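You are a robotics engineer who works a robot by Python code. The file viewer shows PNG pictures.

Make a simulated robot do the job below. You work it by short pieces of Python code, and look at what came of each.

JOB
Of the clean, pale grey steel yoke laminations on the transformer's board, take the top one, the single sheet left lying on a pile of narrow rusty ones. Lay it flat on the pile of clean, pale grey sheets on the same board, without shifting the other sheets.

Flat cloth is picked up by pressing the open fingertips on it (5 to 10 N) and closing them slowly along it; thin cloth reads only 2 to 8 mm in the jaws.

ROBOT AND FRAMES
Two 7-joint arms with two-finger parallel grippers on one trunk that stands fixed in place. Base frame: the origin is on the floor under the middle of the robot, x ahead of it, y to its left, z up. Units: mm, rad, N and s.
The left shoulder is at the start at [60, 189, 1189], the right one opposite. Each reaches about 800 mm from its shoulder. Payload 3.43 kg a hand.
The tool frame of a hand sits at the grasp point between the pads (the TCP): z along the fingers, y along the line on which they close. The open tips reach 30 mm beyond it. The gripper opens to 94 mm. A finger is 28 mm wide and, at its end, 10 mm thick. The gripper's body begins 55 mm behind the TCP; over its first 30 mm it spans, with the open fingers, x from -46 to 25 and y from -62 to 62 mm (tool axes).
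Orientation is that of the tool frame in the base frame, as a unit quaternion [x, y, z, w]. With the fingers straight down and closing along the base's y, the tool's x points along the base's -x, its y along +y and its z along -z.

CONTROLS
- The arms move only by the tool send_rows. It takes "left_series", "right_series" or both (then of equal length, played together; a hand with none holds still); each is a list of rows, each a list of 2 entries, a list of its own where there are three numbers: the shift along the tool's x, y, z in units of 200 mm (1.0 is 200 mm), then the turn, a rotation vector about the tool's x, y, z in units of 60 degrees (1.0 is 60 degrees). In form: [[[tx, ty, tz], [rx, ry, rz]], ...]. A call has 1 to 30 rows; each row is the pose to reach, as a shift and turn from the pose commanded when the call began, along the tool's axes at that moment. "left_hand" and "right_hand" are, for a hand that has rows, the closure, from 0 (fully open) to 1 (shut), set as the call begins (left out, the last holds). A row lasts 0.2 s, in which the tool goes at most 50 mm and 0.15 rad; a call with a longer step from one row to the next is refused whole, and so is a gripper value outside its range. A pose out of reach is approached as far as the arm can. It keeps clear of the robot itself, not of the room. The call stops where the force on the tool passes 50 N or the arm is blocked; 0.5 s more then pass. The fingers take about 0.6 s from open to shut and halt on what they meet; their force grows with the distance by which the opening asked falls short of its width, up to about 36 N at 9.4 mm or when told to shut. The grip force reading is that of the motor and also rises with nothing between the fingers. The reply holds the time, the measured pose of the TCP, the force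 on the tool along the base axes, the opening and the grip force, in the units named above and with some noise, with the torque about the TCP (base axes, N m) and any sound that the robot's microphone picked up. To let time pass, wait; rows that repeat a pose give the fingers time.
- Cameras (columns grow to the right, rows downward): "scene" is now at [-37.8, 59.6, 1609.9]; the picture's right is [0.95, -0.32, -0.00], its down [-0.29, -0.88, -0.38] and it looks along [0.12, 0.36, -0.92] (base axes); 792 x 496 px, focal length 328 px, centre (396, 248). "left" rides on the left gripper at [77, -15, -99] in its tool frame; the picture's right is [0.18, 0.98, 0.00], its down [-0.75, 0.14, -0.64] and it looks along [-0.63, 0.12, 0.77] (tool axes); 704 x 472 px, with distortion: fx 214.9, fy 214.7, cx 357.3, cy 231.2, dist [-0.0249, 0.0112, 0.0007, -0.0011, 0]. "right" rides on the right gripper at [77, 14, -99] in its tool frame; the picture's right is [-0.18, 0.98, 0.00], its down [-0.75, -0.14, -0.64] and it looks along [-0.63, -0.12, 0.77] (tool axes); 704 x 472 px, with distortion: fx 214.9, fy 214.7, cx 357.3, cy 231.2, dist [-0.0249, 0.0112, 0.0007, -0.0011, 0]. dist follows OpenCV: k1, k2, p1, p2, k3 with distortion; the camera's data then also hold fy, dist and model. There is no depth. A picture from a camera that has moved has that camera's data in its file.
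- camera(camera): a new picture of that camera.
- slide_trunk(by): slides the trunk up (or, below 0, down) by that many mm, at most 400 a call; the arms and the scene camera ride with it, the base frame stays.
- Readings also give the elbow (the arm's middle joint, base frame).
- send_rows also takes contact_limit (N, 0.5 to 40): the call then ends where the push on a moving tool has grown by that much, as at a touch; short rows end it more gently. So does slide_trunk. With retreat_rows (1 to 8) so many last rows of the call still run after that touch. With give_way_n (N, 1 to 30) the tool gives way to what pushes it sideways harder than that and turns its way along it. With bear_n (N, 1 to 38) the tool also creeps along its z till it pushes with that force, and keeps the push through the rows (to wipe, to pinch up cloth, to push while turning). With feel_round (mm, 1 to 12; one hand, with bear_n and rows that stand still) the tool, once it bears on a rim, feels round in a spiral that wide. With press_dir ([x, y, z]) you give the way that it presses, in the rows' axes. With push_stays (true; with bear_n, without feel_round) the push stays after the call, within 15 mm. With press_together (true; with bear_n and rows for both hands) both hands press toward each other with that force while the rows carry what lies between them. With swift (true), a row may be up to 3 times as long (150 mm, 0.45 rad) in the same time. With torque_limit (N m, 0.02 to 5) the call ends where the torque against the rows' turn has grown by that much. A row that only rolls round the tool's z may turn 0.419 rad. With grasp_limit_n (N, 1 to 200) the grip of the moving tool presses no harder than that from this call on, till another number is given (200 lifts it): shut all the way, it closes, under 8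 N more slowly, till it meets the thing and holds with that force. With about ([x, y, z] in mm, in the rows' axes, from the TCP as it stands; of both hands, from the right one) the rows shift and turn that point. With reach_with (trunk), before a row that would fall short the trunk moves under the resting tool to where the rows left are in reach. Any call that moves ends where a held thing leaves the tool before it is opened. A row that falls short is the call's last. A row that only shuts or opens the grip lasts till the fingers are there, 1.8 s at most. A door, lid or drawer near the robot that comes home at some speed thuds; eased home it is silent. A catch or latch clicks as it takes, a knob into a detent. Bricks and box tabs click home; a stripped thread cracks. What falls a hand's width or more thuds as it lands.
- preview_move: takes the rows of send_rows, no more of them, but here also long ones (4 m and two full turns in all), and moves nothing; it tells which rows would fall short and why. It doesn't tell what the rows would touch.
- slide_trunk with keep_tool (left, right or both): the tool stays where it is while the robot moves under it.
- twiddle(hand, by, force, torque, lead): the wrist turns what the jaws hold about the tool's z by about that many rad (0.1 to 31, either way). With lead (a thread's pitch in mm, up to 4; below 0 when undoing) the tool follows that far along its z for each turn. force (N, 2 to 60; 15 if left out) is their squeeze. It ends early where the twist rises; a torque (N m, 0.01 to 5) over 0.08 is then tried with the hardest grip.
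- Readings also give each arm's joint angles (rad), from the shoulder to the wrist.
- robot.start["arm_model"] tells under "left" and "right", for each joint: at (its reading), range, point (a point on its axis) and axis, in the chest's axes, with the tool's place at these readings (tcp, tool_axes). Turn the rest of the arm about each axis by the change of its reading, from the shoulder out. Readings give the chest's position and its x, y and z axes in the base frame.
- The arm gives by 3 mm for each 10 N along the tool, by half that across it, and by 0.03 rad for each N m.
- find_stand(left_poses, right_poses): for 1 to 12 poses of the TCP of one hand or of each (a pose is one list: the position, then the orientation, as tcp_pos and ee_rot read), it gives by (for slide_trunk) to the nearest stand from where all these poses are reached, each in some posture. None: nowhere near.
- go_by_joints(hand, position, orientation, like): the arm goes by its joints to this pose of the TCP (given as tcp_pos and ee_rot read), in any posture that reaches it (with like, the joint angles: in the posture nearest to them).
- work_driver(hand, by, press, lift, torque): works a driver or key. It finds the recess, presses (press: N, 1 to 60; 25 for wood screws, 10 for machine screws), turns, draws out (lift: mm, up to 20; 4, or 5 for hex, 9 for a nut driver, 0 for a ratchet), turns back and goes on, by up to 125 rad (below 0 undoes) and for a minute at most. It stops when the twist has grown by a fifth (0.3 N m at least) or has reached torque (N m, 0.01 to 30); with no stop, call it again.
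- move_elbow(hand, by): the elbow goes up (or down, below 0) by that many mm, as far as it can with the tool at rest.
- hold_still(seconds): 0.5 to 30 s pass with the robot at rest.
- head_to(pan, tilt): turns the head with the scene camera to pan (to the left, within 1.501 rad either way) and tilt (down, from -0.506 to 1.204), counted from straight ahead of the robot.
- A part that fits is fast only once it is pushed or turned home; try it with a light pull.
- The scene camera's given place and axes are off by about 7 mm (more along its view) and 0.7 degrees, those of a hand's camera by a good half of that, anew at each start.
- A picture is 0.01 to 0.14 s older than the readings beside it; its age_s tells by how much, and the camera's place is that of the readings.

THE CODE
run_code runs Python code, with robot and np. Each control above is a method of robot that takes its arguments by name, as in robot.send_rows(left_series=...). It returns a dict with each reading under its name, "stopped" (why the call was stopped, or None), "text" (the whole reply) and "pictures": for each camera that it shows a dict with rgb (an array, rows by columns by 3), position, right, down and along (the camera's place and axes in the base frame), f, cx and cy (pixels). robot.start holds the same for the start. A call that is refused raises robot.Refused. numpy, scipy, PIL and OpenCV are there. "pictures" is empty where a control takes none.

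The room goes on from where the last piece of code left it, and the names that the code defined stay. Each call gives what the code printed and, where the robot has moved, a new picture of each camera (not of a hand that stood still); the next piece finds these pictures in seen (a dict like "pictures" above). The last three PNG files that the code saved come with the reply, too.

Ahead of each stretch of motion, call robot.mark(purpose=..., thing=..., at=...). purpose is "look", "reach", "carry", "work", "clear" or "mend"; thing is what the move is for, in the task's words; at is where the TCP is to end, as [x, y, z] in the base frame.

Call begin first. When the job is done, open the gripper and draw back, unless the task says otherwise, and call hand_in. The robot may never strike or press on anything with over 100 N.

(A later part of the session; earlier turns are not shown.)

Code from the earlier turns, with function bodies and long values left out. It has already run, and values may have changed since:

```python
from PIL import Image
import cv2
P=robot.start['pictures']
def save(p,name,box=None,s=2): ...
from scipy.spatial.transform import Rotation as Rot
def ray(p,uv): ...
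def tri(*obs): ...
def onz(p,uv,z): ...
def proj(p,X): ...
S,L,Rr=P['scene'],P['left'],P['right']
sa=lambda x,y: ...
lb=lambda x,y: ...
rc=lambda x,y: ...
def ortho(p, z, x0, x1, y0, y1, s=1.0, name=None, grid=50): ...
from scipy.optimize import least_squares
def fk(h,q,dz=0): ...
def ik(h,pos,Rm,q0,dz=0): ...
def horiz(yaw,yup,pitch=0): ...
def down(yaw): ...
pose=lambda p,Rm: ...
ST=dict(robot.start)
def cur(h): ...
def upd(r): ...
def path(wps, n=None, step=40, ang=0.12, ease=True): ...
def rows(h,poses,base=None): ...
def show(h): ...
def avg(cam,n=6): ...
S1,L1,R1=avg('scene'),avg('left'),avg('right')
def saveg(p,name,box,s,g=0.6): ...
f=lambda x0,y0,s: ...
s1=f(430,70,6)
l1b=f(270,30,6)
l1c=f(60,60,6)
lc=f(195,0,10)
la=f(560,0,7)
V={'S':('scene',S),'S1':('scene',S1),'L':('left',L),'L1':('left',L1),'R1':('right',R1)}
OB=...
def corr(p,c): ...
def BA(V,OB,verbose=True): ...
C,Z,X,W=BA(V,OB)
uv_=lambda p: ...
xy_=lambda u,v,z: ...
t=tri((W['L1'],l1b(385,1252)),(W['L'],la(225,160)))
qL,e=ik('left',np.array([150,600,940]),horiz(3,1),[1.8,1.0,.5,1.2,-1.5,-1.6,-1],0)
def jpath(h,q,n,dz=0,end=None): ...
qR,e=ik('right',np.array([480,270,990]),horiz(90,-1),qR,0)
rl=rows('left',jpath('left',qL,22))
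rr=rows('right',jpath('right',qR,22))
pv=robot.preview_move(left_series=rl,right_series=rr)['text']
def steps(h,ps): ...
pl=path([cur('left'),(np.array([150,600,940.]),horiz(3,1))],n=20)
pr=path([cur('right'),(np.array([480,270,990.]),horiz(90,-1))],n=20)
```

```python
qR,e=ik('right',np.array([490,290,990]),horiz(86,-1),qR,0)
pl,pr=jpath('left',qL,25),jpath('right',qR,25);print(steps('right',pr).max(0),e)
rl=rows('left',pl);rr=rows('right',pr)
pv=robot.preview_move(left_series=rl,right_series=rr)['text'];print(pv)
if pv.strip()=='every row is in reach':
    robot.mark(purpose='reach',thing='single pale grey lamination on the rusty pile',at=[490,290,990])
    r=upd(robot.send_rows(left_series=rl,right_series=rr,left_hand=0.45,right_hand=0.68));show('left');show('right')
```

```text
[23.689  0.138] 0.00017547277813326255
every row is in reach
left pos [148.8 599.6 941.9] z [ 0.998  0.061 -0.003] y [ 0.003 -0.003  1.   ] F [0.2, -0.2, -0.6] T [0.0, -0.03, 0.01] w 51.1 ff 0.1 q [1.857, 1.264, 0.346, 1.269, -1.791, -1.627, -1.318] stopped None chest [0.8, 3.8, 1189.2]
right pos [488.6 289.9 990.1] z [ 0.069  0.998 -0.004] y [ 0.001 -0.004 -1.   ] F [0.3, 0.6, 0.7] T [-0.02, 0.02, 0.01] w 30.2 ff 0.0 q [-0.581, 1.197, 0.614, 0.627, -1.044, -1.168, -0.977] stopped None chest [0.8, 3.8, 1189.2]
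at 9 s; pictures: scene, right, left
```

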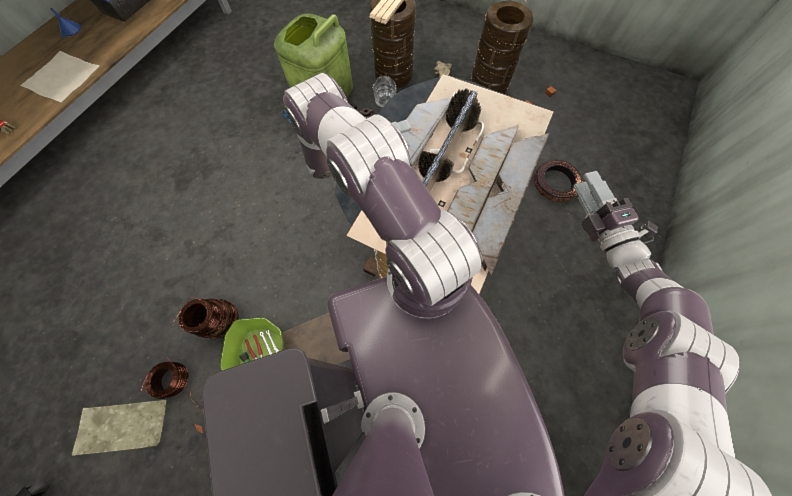

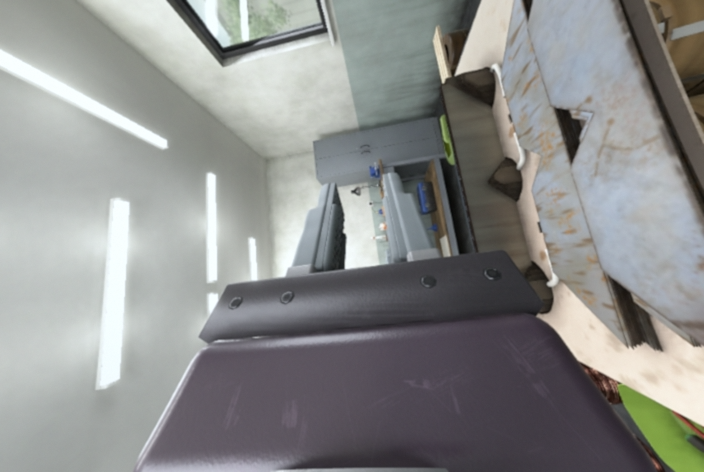

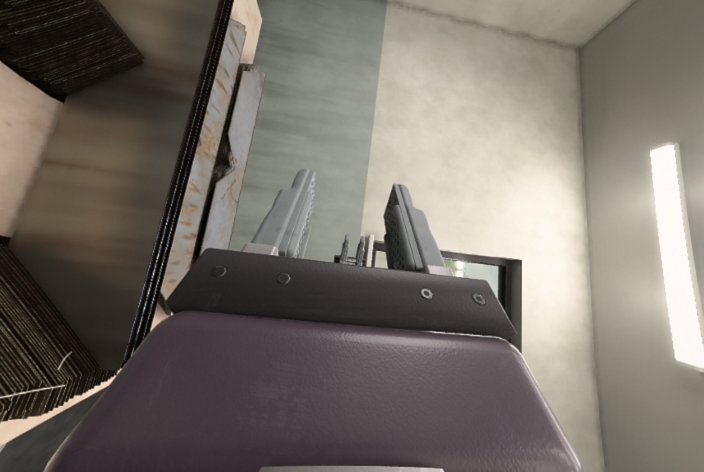

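```python
S2,L2,R2=avg('scene',3),avg('left',3),avg('right',3)
robot.mark(purpose='reach',thing='single pale grey lamination on the rusty pile',at=[490,290,735])
r=upd(robot.slide_trunk(by=-255,keep_tool='left'));print(r['text']);
S3,L3,R3=avg('scene',3),avg('left',3),avg('right',3)
save(R2,'a.png',(470,0,704,380),4);save(R3,'b.png',(280,0,480,290),5);save(S3,'c.png',(380,0,720,300),4)
```

```text
time_s: 11.6
left_tcp_pos: [148.9, 599.5, 943.1]
left_ee_rot: [0.486, 0.515, 0.515, 0.483]
left_ft_force: [-1.0, 0.2, 1.3]
left_ft_torque: [-0.02, 0.01, -0.04]
left_width: 51.1
left_finger_force: 0.0
left_joint angles: [1.857, 1.199, 0.368, 1.304, -1.789, -1.628, -1.309]
left_elbow: [-26.2, 483.7, 1196.9]
right_tcp_pos: [490.0, 289.9, 959.6]
right_ee_rot: [0.707, -0.026, 0.025, -0.706]
right_ft_force: [0.4, -0.2, -0.9]
right_ft_torque: [-0.01, 0.02, 0.01]
right_width: 30.2
right_finger_force: 0.2
right_joint angles: [-0.579, 1.257, 0.595, 0.586, -1.045, -1.169, -0.977]
right_elbow: [304.8, -25.7, 1143.8]
right hand out of reach, approached as far as the arm can: row 1
trunk travel left (down, up): [-745.0, 245.0]
chest position: [-0.0, 2.8, 1173.2]
chest axes: [[1.0, 0.0, -0.0009], [0.0, 1.0, -0.0024], [0.0009, 0.0024, 1.0]]
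head pan, tilt: [1.25, 1.178]
at 12 s; pictures: scene, right, a.png, b.png, c.png
```

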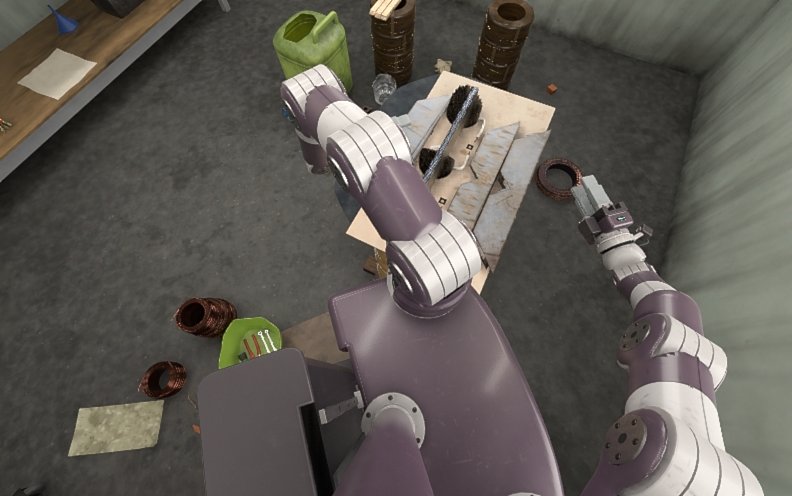

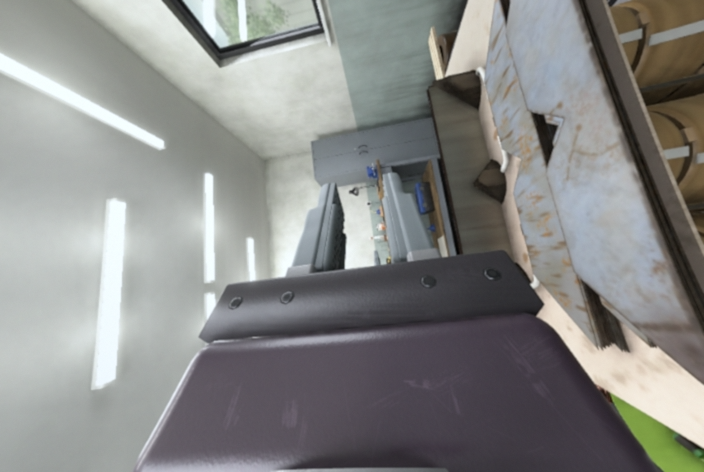

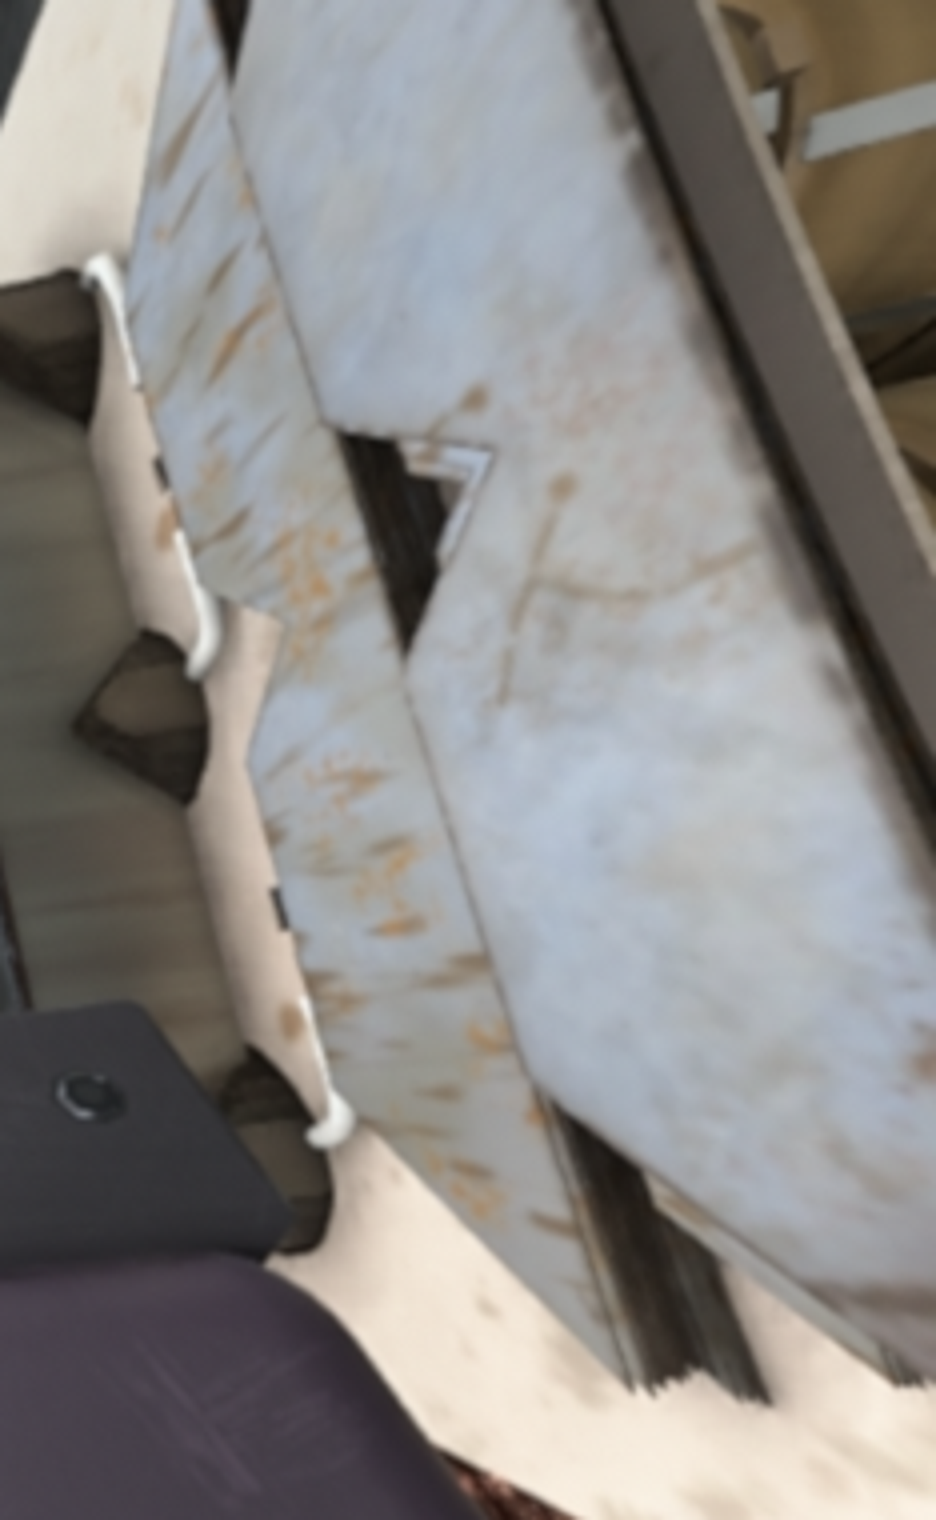

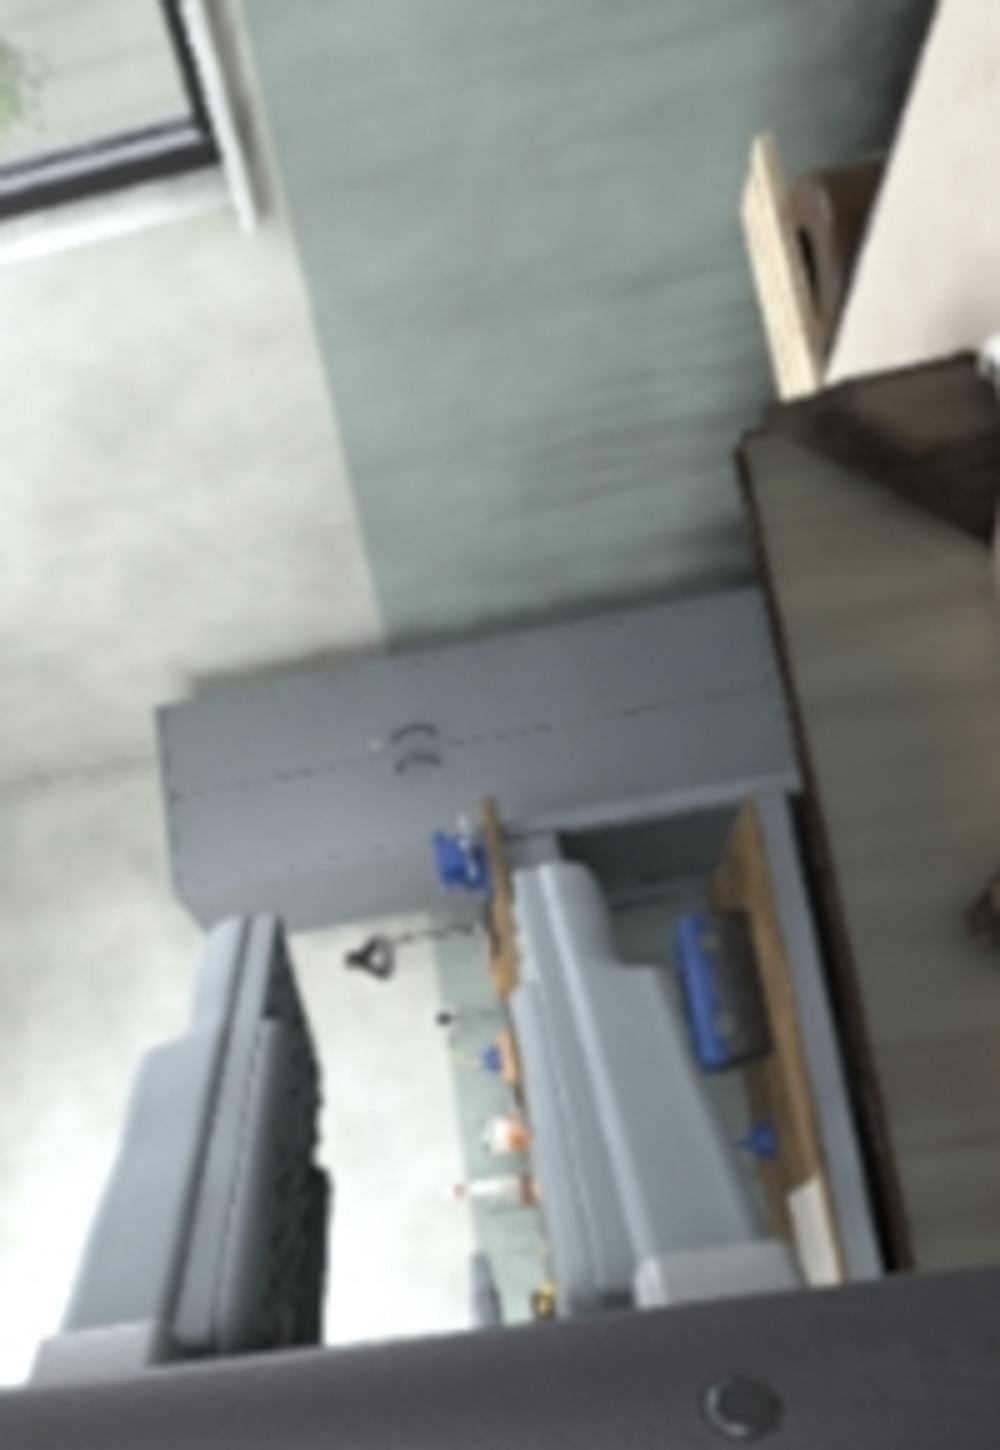

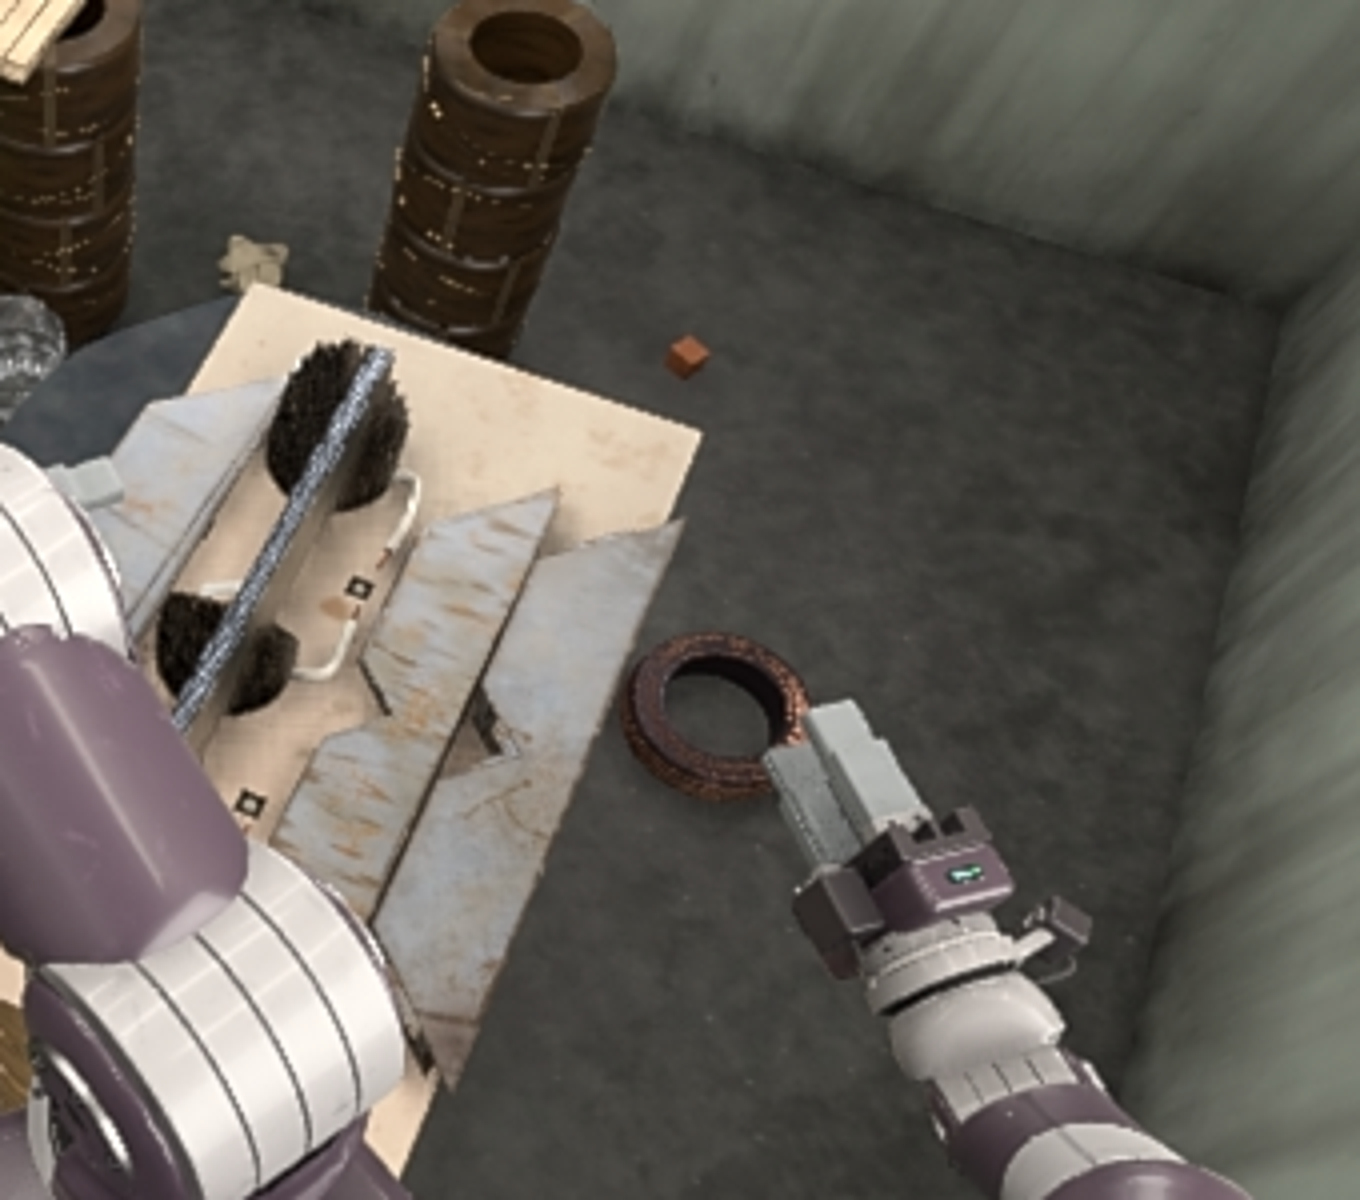

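```python
for h in ('left','right'): print(ik(h,*cur(h),ST[h+'_joint angles'],-370))
robot.mark(purpose='reach',thing='single pale grey lamination on the rusty pile',at=[490,290,960])
r=upd(robot.slide_trunk(by=-354,keep_tool='both'));print(r['text']);
```

```text
(array([ 1.851,  0.426,  0.13 ,  1.663, -1.707, -1.744, -0.663]), np.float64(0.0011839522509666596))
(array([-0.585,  0.542,  0.419,  0.946, -1.323, -0.956, -0.414]), np.float64(0.001482839784156295))
time_s: 13.9
left_tcp_pos: [148.3, 600.7, 943.8]
left_ee_rot: [0.486, 0.515, 0.515, 0.483]
left_ft_force: [0.0, 0.8, 0.5]
left_ft_torque: [0.03, 0.01, 0.0]
left_width: 51.1
left_finger_force: 0.0
left_joint angles: [1.855, 1.169, 0.407, 1.285, -1.787, -1.63, -1.302]
left_elbow: [-28.5, 481.4, 1195.9]
right_tcp_pos: [490.4, 289.2, 958.5]
right_ee_rot: [0.708, -0.025, 0.024, -0.706]
right_ft_force: [0.2, -0.1, -0.1]
right_ft_torque: [-0.01, -0.02, 0.02]
right_width: 30.2
right_finger_force: 0.0
right_joint angles: [-0.579, 1.244, 0.6, 0.592, -1.045, -1.168, -0.974]
right_elbow: [304.8, -25.7, 1143.8]
right hand out of reach, approached as far as the arm can: row 1
trunk travel left (down, up): [-742.0, 248.0]
chest position: [1.7, 2.2, 1169.4]
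chest axes: [[1.0, 0.0, -0.0009], [0.0, 1.0, -0.0024], [0.0009, 0.0024, 1.0]]
head pan, tilt: [1.25, 1.178]
at 14 s; pictures: scene
```

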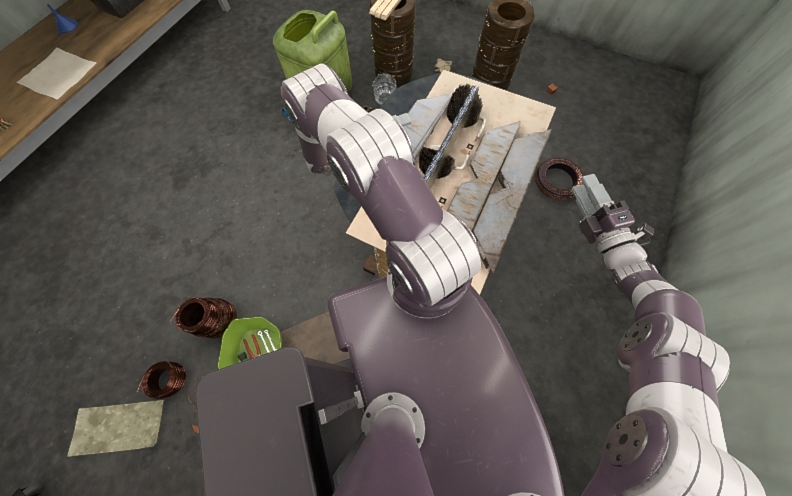

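```python
z0=[[[0,0,0],[0,0,0]]]
print('R0',robot.preview_move(right_series=z0)['text']);print('L0',robot.preview_move(left_series=z0)['text'])
p,R_=cur('right')
for d in ([0,0,20],[0,0,100],[0,0,354],[0,0,-20],[0,0,-60],[0,0,-100],[20,20,0],[-50,-50,0]):
    print(d,robot.preview_move(right_series=rows('right',[(p+np.array(d)*s,R_) for s in np.linspace(.1,1,10)]))['text'])
p,R_=cur('left')
print('L',robot.preview_move(left_series=rows('left',[(p+np.array([0,0,354])*s,R_) for s in np.linspace(.1,1,10)]))['text'])
```

```text
R0 every row is in reach
L0 every row is in reach
[0, 0, 20] every row is in reach
[0, 0, 100] every row is in reach
[0, 0, 354] every row is in reach
[0, 0, -20] every row is in reach
[0, 0, -60] every row is in reach
[0, 0, -100] every row is in reach
[20, 20, 0] every row is in reach
[-50, -50, 0] every row is in reach
L every row is in reach
at 14 s; pictures: scene
```

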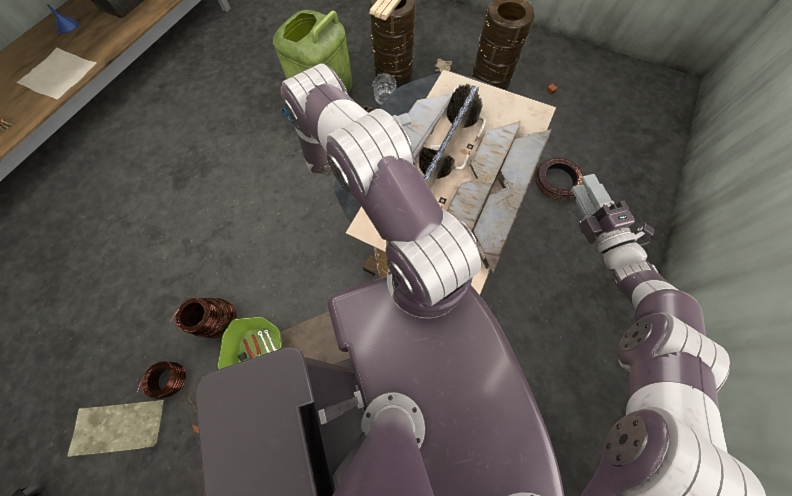

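```python
robot.mark(purpose='reach',thing='single pale grey lamination on the rusty pile',at=[490,290,728])
r=upd(robot.send_rows(left_series=rows('left',path([cur('left'),(np.array([160,600,1130.]),horiz(2,1))]))));show('left')
if ST['left_tcp_pos'][2]>1120:
    r=upd(robot.slide_trunk(by=-230));print(r['text'])
```

```text
left pos [ 161.4  598.6 1130.4] z [ 0.999  0.041 -0.001] y [0.001 0.003 1.   ] F [-0.1, 0.7, -0.1] T [0.0, -0.01, 0.03] w 51.1 ff 0.1 q [1.826, 0.646, 0.372, 1.606, -1.759, -1.677, -1.059] stopped None chest [1.9, 1.9, 1169.4]
time_s: 19.4
left_tcp_pos: [161.7, 599.5, 900.5]
left_ee_rot: [0.489, 0.511, 0.509, 0.491]
left_ft_force: [-0.9, 0.1, 0.4]
left_ft_torque: [0.0, 0.0, -0.02]
left_width: 51.1
left_finger_force: 0.2
left_joint angles: [1.826, 0.648, 0.384, 1.592, -1.759, -1.677, -1.063]
left_elbow: [-4.1, 431.5, 1120.8]
right_tcp_pos: [489.5, 289.1, 729.1]
right_ee_rot: [0.708, -0.025, 0.024, -0.706]
right_ft_force: [0.1, -0.3, -0.3]
right_ft_torque: [0.02, -0.02, 0.01]
right_width: 30.2
right_finger_force: 0.2
right_joint angles: [-0.581, 1.253, 0.597, 0.586, -1.045, -1.166, -0.974]
right_elbow: [307.4, -30.1, 917.5]
trunk travel left (down, up): [-512.0, 478.0]
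chest position: [0.7, 2.9, 941.4]
chest axes: [[1.0, 0.0, -0.0009], [0.0, 1.0, -0.0023], [0.0009, 0.0023, 1.0]]
head pan, tilt: [1.25, 1.178]
at 19 s; pictures: scene, right, left
```

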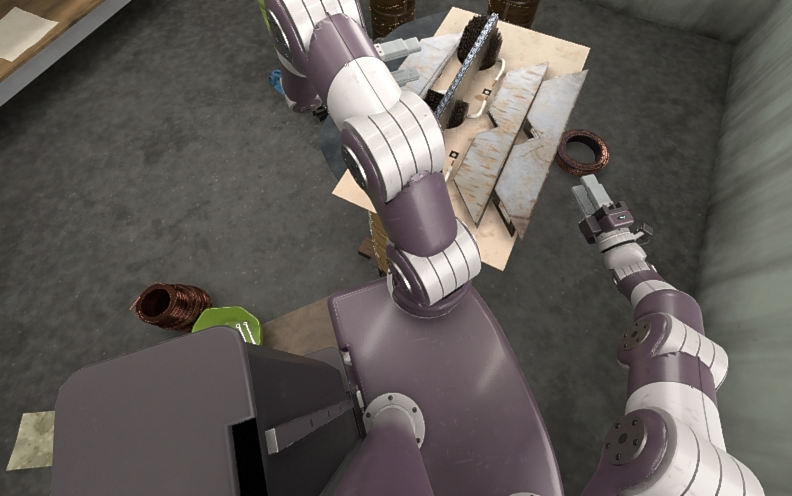

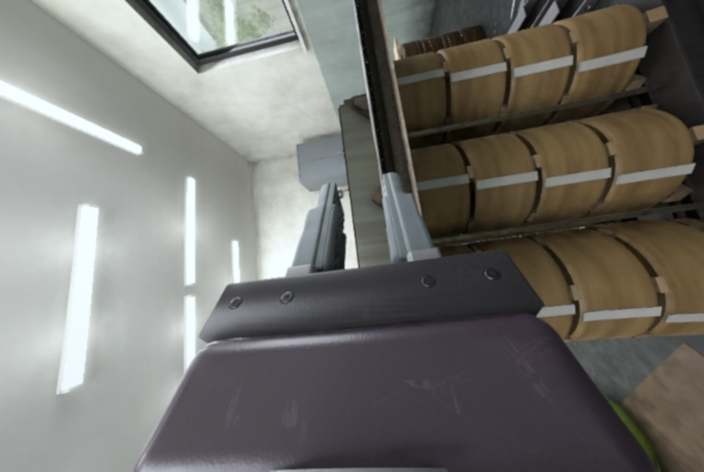

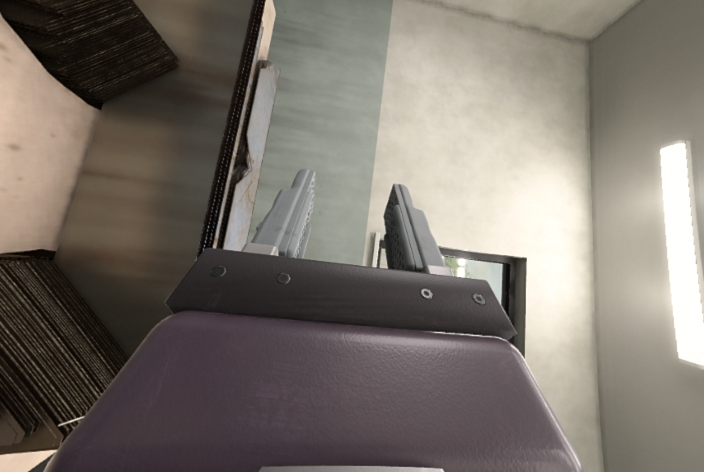

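```python
S4,L4,R4=avg('scene',4),avg('left',3),avg('right',6)
save(S4,'a.png',(420,0,620,280),5);saveg(R4,'b.png',(330,0,450,200),7,.55)
def wall(p,v,u0,u1,z0,z1,s,name,g=.6):
    U,Zz=np.meshgrid(np.arange(u0,u1,1/s),np.arange(z1,z0,-1/s))
    uv=proj(p,np.stack([(U-v)/2**.5,(U+v)/2**.5,Zz],-1)).astype(np.float32)
    im=cv2.remap((255*(p['rgb']/255.)**g).astype(np.uint8),uv[...,0],uv[...,1],cv2.INTER_CUBIC)
    for z in range(z0,z1,10):
        r=int((z1-z)*s);cv2.putText(im,str(z),(2,r+4),0,0.4,(0,255,0),1)
        for u in range(u0+20,u1,20): cv2.circle(im,(int((u-u0)*s),r),1,(0,255,0),-1)
    for u in range(u0+20,u1,20): cv2.putText(im,str(u),(int((u-u0)*s)-12,12),0,0.4,(0,255,0),1)
    Image.fromarray(im).save(name)
wall(corr(R4,C['right']),-53,520,780,650,750,5,'c.png')
```

```text
at 19 s; pictures: a.png, b.png, c.png
```

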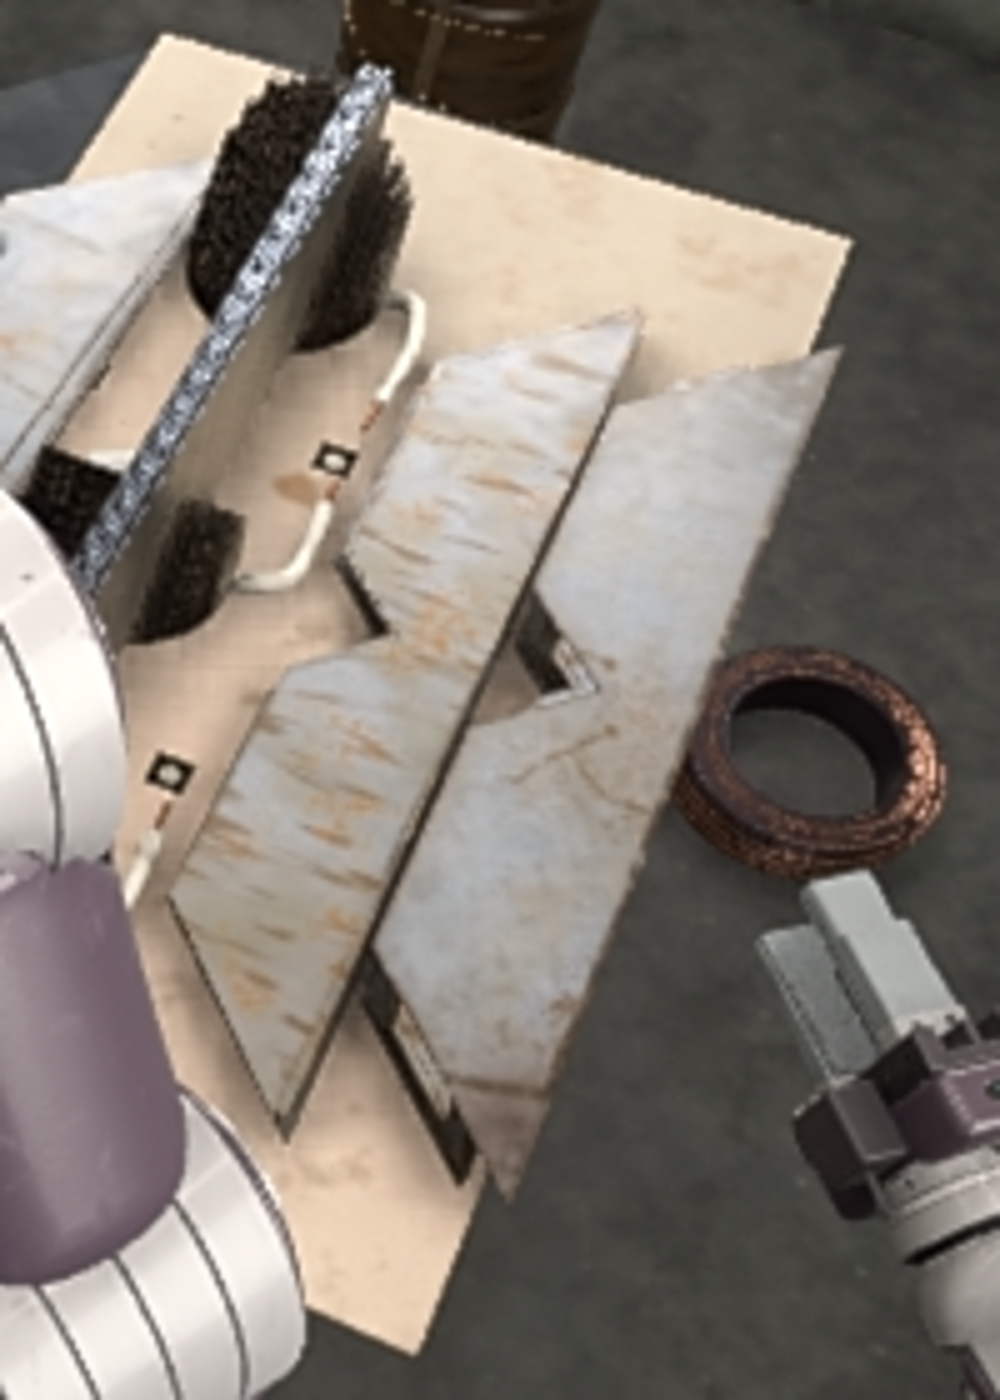

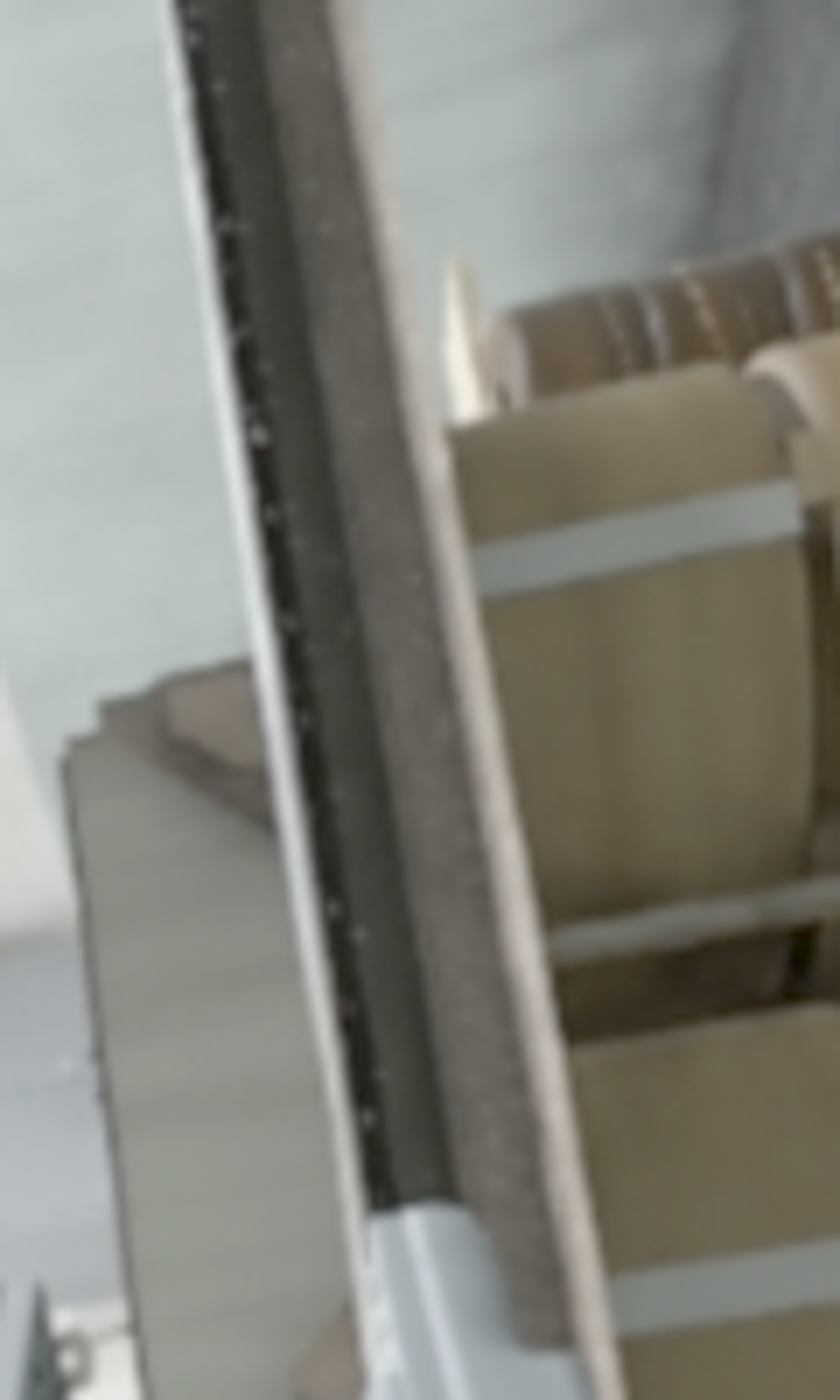

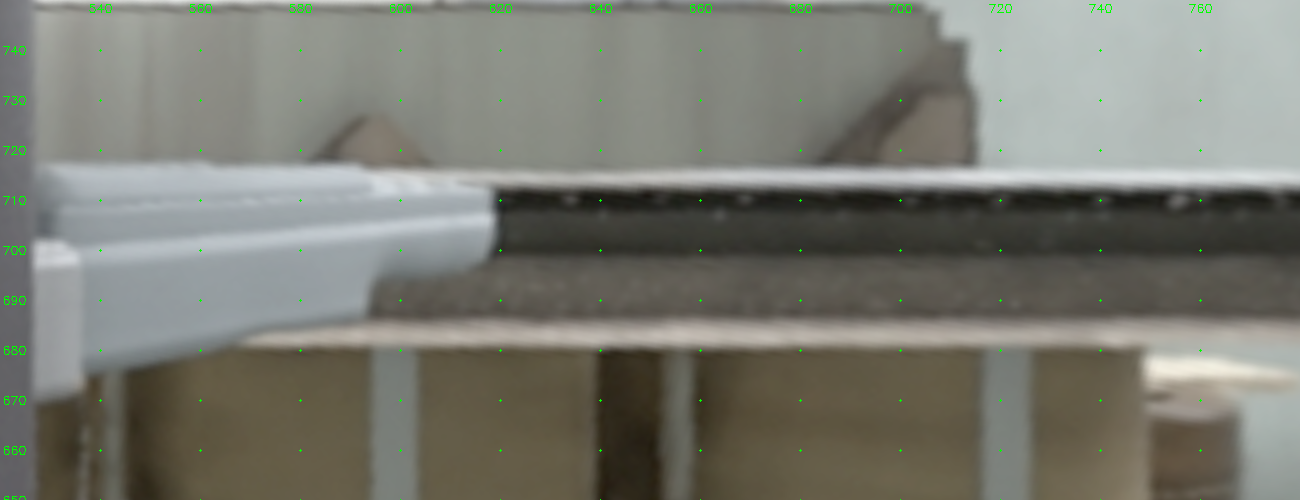

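```python
def tiles(items,name,h=12,s=12,cols=5,g=.7):
    ims=[]
    for p,(u,v) in items:
        M=np.array([[1/s,0,u-h+.5/s],[0,1/s,v-h+.5/s]])
        im=cv2.warpAffine((255*(p['rgb']/255.)**g).astype(np.uint8),M,(2*h*s,2*h*s),flags=cv2.INTER_CUBIC|cv2.WARP_INVERSE_MAP)
        cv2.circle(im,(h*s,h*s),2,(255,0,0),-1);cv2.putText(im,'%.1f,%.1f'%(u,v),(3,14),0,0.5,(0,255,0),1);im[0]=0;im[:,0]=0;ims.append(im)
    while len(ims)%cols: ims.append(ims[0]*0)
    Image.fromarray(np.vstack([np.hstack(ims[i:i+cols]) for i in range(0,len(ims),cols)])).save(name)
tiles([(R4,(235.5,302.5)),(R4,(287,297)),(R4,(428.5,281)),(R4,(492,273.5)),(L1,(218,271)),(L1,(283,278.5)),(L1,(426.5,293.5)),(L1,(478.5,299)),
(R1,(291,191)),(R1,(432,166)),(R4,(335,183)),(R4,(383,174)),(L,(282,165)),(L,(422,189)),(L4,(315,171)),(L4,(394,184))],'a.png',h=14,s=12,cols=4)
```

```text
at 19 s; pictures: a.png
```

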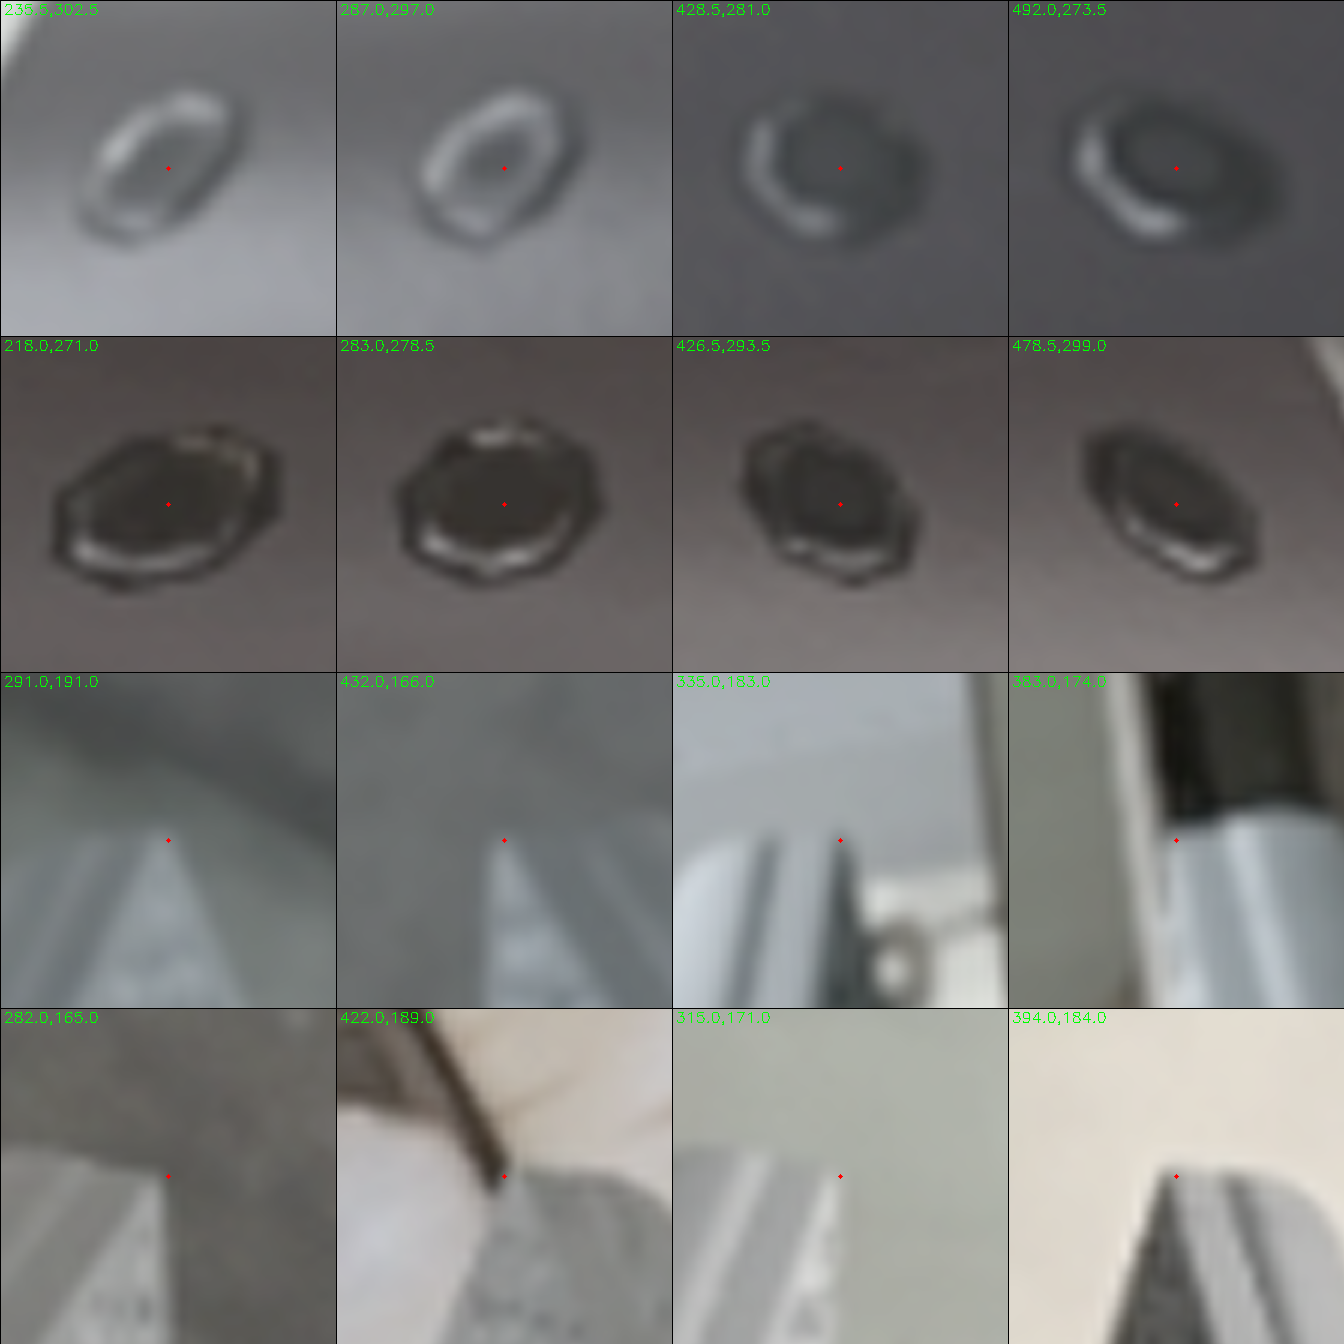

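```python
def toolcam(h):
    p=P[h];p0=np.array(robot.start[h+'_tcp_pos']);R0=Rot.from_quat(robot.start[h+'_ee_rot']).as_matrix();q=dict(p)
    q['position']=R0.T@(p['position']-p0)
    for k in ('right','down','along'): q[k]=R0.T@p[k]
    return q
TC={h:toolcam(h) for h in ('left','right')};print([TC[h]['position'] for h in TC])
SCR={'right':[(235.0,302.4),(286.6,296.8),(428.1,281.2),(492,273.8)],'left':[(217.9,271.3),(282.7,278.3),(425.7,293.4),(478.1,299.1)]}
TIP={'right':[(-47,(290.8,190)),(47,(431.8,165.3)),(-15.1,(335,182.2)),(15.1,(382.6,173.0))],'left':[(-47,(281.2,164.8)),(47,(422.8,188.3)),(-25.55,(314.8,170.2)),(25.55,(393.2,183.2))]}
r2=f(470,0,4);s4=f(420,0,5)
V.update({'R2':('right',R2),'S4':('scene',S4),'R4':('right',R4)})
for n,k,uv in [('a_apex','R2',r2(497,450)),('a_mark','R2',r2(563,487)),('a_cor','R2',r2(535,1085)),('B_apex','R2',r2(283,621)),
 ('b_fl','S4',s4(163,32)),('b_fr','S4',s4(854,241)),('b_nr','S4',s4(417,1357)),('b_sq','S4',s4(334,461)),('a_tip','S4',s4(510,1205)),('a_cor','S4',s4(372,947)),('a_apex','S4',s4(600,690)),('a_ftip','S4',s4(846,343)),('a_mark','S4',s4(611,731)),('B_apex','S4',s4(389,634))]:
    OB[n][1][k]=uv
Wr=corr(R4,C['right'])
LINES=[('R4',proj(Wr,xy_(u,-53,z)),'a_tip','a_ftip') for u,z in ((630,712.8),(770,712.2))]
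def BA(V,OB,verbose=True):
    cams=['scene','left','right'];planes=sorted({o[0] for o in OB.values()});names=list(OB);vs=list(V)
    x0=[np.zeros(18),np.full(len(planes),695.)]
    for n in names:
        k=list(OB[n][1])[0];x0.append(onz(V[k][1],OB[n][1][k],695)[:2])
    x0.append(np.zeros(6*len(vs)));x0.append([22,-60,40,22,13,30]);x0=np.concatenate(x0);npl=len(planes);o=18+npl+2*len(names)
    def un(x):
        C={c:x[6*i:6*i+6] for i,c in enumerate(cams)};Z=dict(zip(planes,x[18:18+npl]))
        X={n:np.r_[x[18+npl+2*i:20+npl+2*i],Z[OB[n][0]]] for i,n in enumerate(names)}
        W={k:corr(V[k][1],C[V[k][0]]+x[o+6*i:o+6*i+6]) for i,k in enumerate(vs)}
        return C,Z,X,W
    def tres(x,C):
        xs,zs,y1,y2,xt,zt=x[-6:];r=[]
        for h in TC:
            c=corr(TC[h],C[h])
            for y,uv in zip((-y1,-y2,y2,y1),SCR[h]): r+=list(proj(c,[xs,y,zs])-uv)
            for y,uv in TIP[h]: r+=list(proj(c,[xt,y,zt])-uv)
        return np.array(r)
    def res(x):
        C,Z,X,W=un(x);r=[]
        for n in names:
            for k,uv in OB[n][1].items(): r+=list((proj(W[k],X[n])-uv)/0.5)
        for k,uv,a,b in LINES:
            oo,d=ray(W[k],uv);nn=np.cross(X[a]-oo,X[b]-oo);r.append(nn@d/np.linalg.norm(nn)*215/.5)
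        for c in cams:
            s=1 if c=='scene' else .6
            r+=list(C[c][:3]/(5*s))+list(C[c][3:]/(0.009*s))
        r+=list((x[o:-6].reshape(-1,6)/[.5,.5,.5,.0015,.0015,.0015]).ravel())
        r+=list(tres(x,C)/.5)+[(x[-2]-13)/2,(x[-1]-30)/1]
        return np.array(r)
    s=least_squares(res,x0,loss='soft_l1',f_scale=2,x_scale='jac');C,Z,X,W=un(s.x)
    if verbose:
        print(C,Z,'sd z',np.sqrt(np.diag(np.linalg.inv(s.jac.T@s.jac)))[18:18+npl],s.x[-6:],tres(s.x,C).round(1))
        for n in names: print(n,X[n].round(1),uv_(X[n]),{k:(proj(W[k],X[n])-uv).round(1).tolist() for k,uv in OB[n][1].items()})
    return C,Z,X,W
C,Z,X,W=BA(V,OB)
def prof(*obs):
    A=[];b=[]
    for p,uv in obs:
        o,d=ray(p,uv);ov=(o[1]-o[0])/2**.5;dv=(d[1]-d[0])/2**.5;n=np.array([-d[2],dv]);n/=np.linalg.norm(n);A.append(n);b.append(n@[ov,o[2]])
    return np.linalg.lstsq(np.array(A),np.array(b),rcond=None)[0].round(1)
w4=lambda z:(W['R4'],proj(Wr,xy_(700,-53,z)))
print('sheet edge',prof(w4(712.5),(W['R2'],r2(705,290))),'grey top',prof(w4(699),(W['R2'],r2(727,290))),'board top',prof(w4(686),(W['R2'],r2(822,290))),'board bot',prof(w4(681),(W['R2'],r2(838,290))))
```

```text
[array([ 75.471, -14.751, -99.7  ]), array([ 76.7,  16.3, -99.7])]
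{'scene': array([ 5.985, -1.801,  1.13 , -0.012, -0.002,  0.002]), 'left': array([ 6.065,  2.211, -2.955, -0.001, -0.011,  0.006]), 'right': array([-6.081,  2.275, -2.422, -0.003,  0.004,  0.005])} {'B': np.float64(701.7606699180247), 'a': np.float64(712.7696628405856), 'b': np.float64(680.6280395570276), 'c': np.float64(693.6693292646343)} sd z [1.156 0.697 1.399 1.423] [ 25.876 -66.369  37.935  20.837  14.827  26.917] [ 0.1 -0.5  0.  -0.1 -0.1  0.5 -0.3  0.4  0.1 -0.3  0.2 -0.1  0.6 -0.1 -0.7 -0.2 -0.2  0.4  0.   0.3 -0.  -0.3  0.  -0.6 -0.2 -0.  -0.1  0.2  1.2
 -0.3 -1.   1.1]
b_fl [ 480.5 1043.5  680.6] [1077.6  398.1  680.6] {'S': [-0.0, -0.3], 'S1': [-0.1, -0.1], 'L': [-0.2, -0.0], 'S4': [-0.2, 0.1]}
b_fr [796.8 740.4 680.6] [1086.9  -39.9  680.6] {'S1': [-0.1, 0.4], 'R1': [-0.0, 0.1], 'S4': [-0.1, -0.4]}
b_nl [-49.8 505.5 680.6] [322.2 392.6 680.6] {'S': [-0.0, 0.0]}
b_nr [254.7 193.7 680.6] [317.  -43.2 680.6] {'L1': [-0.1, 0.1], 'S4': [-0.1, -0.1]}
b_sq [435.1 678.8 680.6] [787.6 172.3 680.6] {'S1': [-0.0, 0.3], 'L': [0.2, 0.1], 'S4': [0.2, 0.0]}
a_tip [308.2 236.  712.8] [384.8 -51.  712.8] {'S1': [-0.0, 0.2], 'L': [0.3, -0.1], 'L1': [-0.1, 0.2], 'S4': [-0.0, 0.4]}
a_cor [307.1 373.4 712.8] [481.2  46.9 712.8] {'L': [-0.6, -0.2], 'L1': [-1.0, 0.0], 'R2': [-0.8, -1.0], 'S4': [0.1, -0.2]}
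a_apex [475.  471.  712.8] [668.9  -2.8 712.8] {'L': [0.3, -0.3], 'R1': [-0.2, -0.1], 'S1': [-0.2, -0.7], 'R2': [0.1, -0.0], 'S4': [0.2, 0.0]}
a_ftip [710.2 638.1 712.8] [953.4 -51.  712.8] {'S1': [-0.0, -0.2], 'R1': [0.0, 0.3], 'S4': [-0.3, 0.3]}
a_mark [468.2 447.2 712.8] [647.3 -14.9 712.8] {'L': [0.3, 0.3], 'R1': [0.2, -0.2], 'S1': [0.2, -0.0], 'R2': [0.5, 0.1], 'S4': [0.1, -0.0]}
B_apex [399.3 544.  701.8] [667.  102.3 701.8] {'L': [0.7, 0.2], 'L1': [0.0, 0.1], 'S1': [0.5, -0.1], 'R2': [0.7, 0.9], 'S4': [0.3, -0.1]}
B_tip [234.4 309.  701.8] [384.3  52.8 701.8] {'L1': [0.0, -0.0]}
B_ftip [630.5 711.3 701.8] [948.8  57.2 701.8] {'S1': [-0.0, 0.0]}
c_tip [ 42.2 534.3 693.7] [407.7 347.9 693.7] {'L1': [-0.2, 0.1], 'S': [-0.4, -0.2]}
c_cor [ 50.  672.4 693.7] [510.8 440.1 693.7] {'L1': [-0.0, -0.1], 'S': [0.1, -0.3]}
c_n1 [153.4 764.  693.7] [648.7 431.7 693.7] {'L1': [0.3, 0.1], 'S': [0.2, 0.6]}
c_apex [221.9 763.1 693.7] [696.5 382.7 693.7] {'L1': [1.1, 0.3], 'L': [-0.3, -0.3], 'S': [0.7, 0.1]}
c_n2 [227.3 830.3 693.7] [747.8 426.4 693.7] {'S': [-0.0, 0.0]}
c_fcor [329.6 920.8 693.7] [884.2 418.  693.7] {'S': [-0.3, 0.4], 'L': [0.0, 0.2]}
c_rust [289.6 807.3 693.7] [775.6 366.  693.7] {'L1': [-0.1, -0.3], 'L': [0.1, 0.2]}
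c2_tip [ 58.5 514.  693.7] [404.8 322.1 693.7] {'L1': [-0.3, 0.1], 'S': [-0.5, -0.5]}
sheet edge [-51.7 712.9] grey top [-43.1 698.2] board top [-45.1 684.7] board bot [-42.8 679. ]
at 19 s; pictures: none, as the robot has not moved
```

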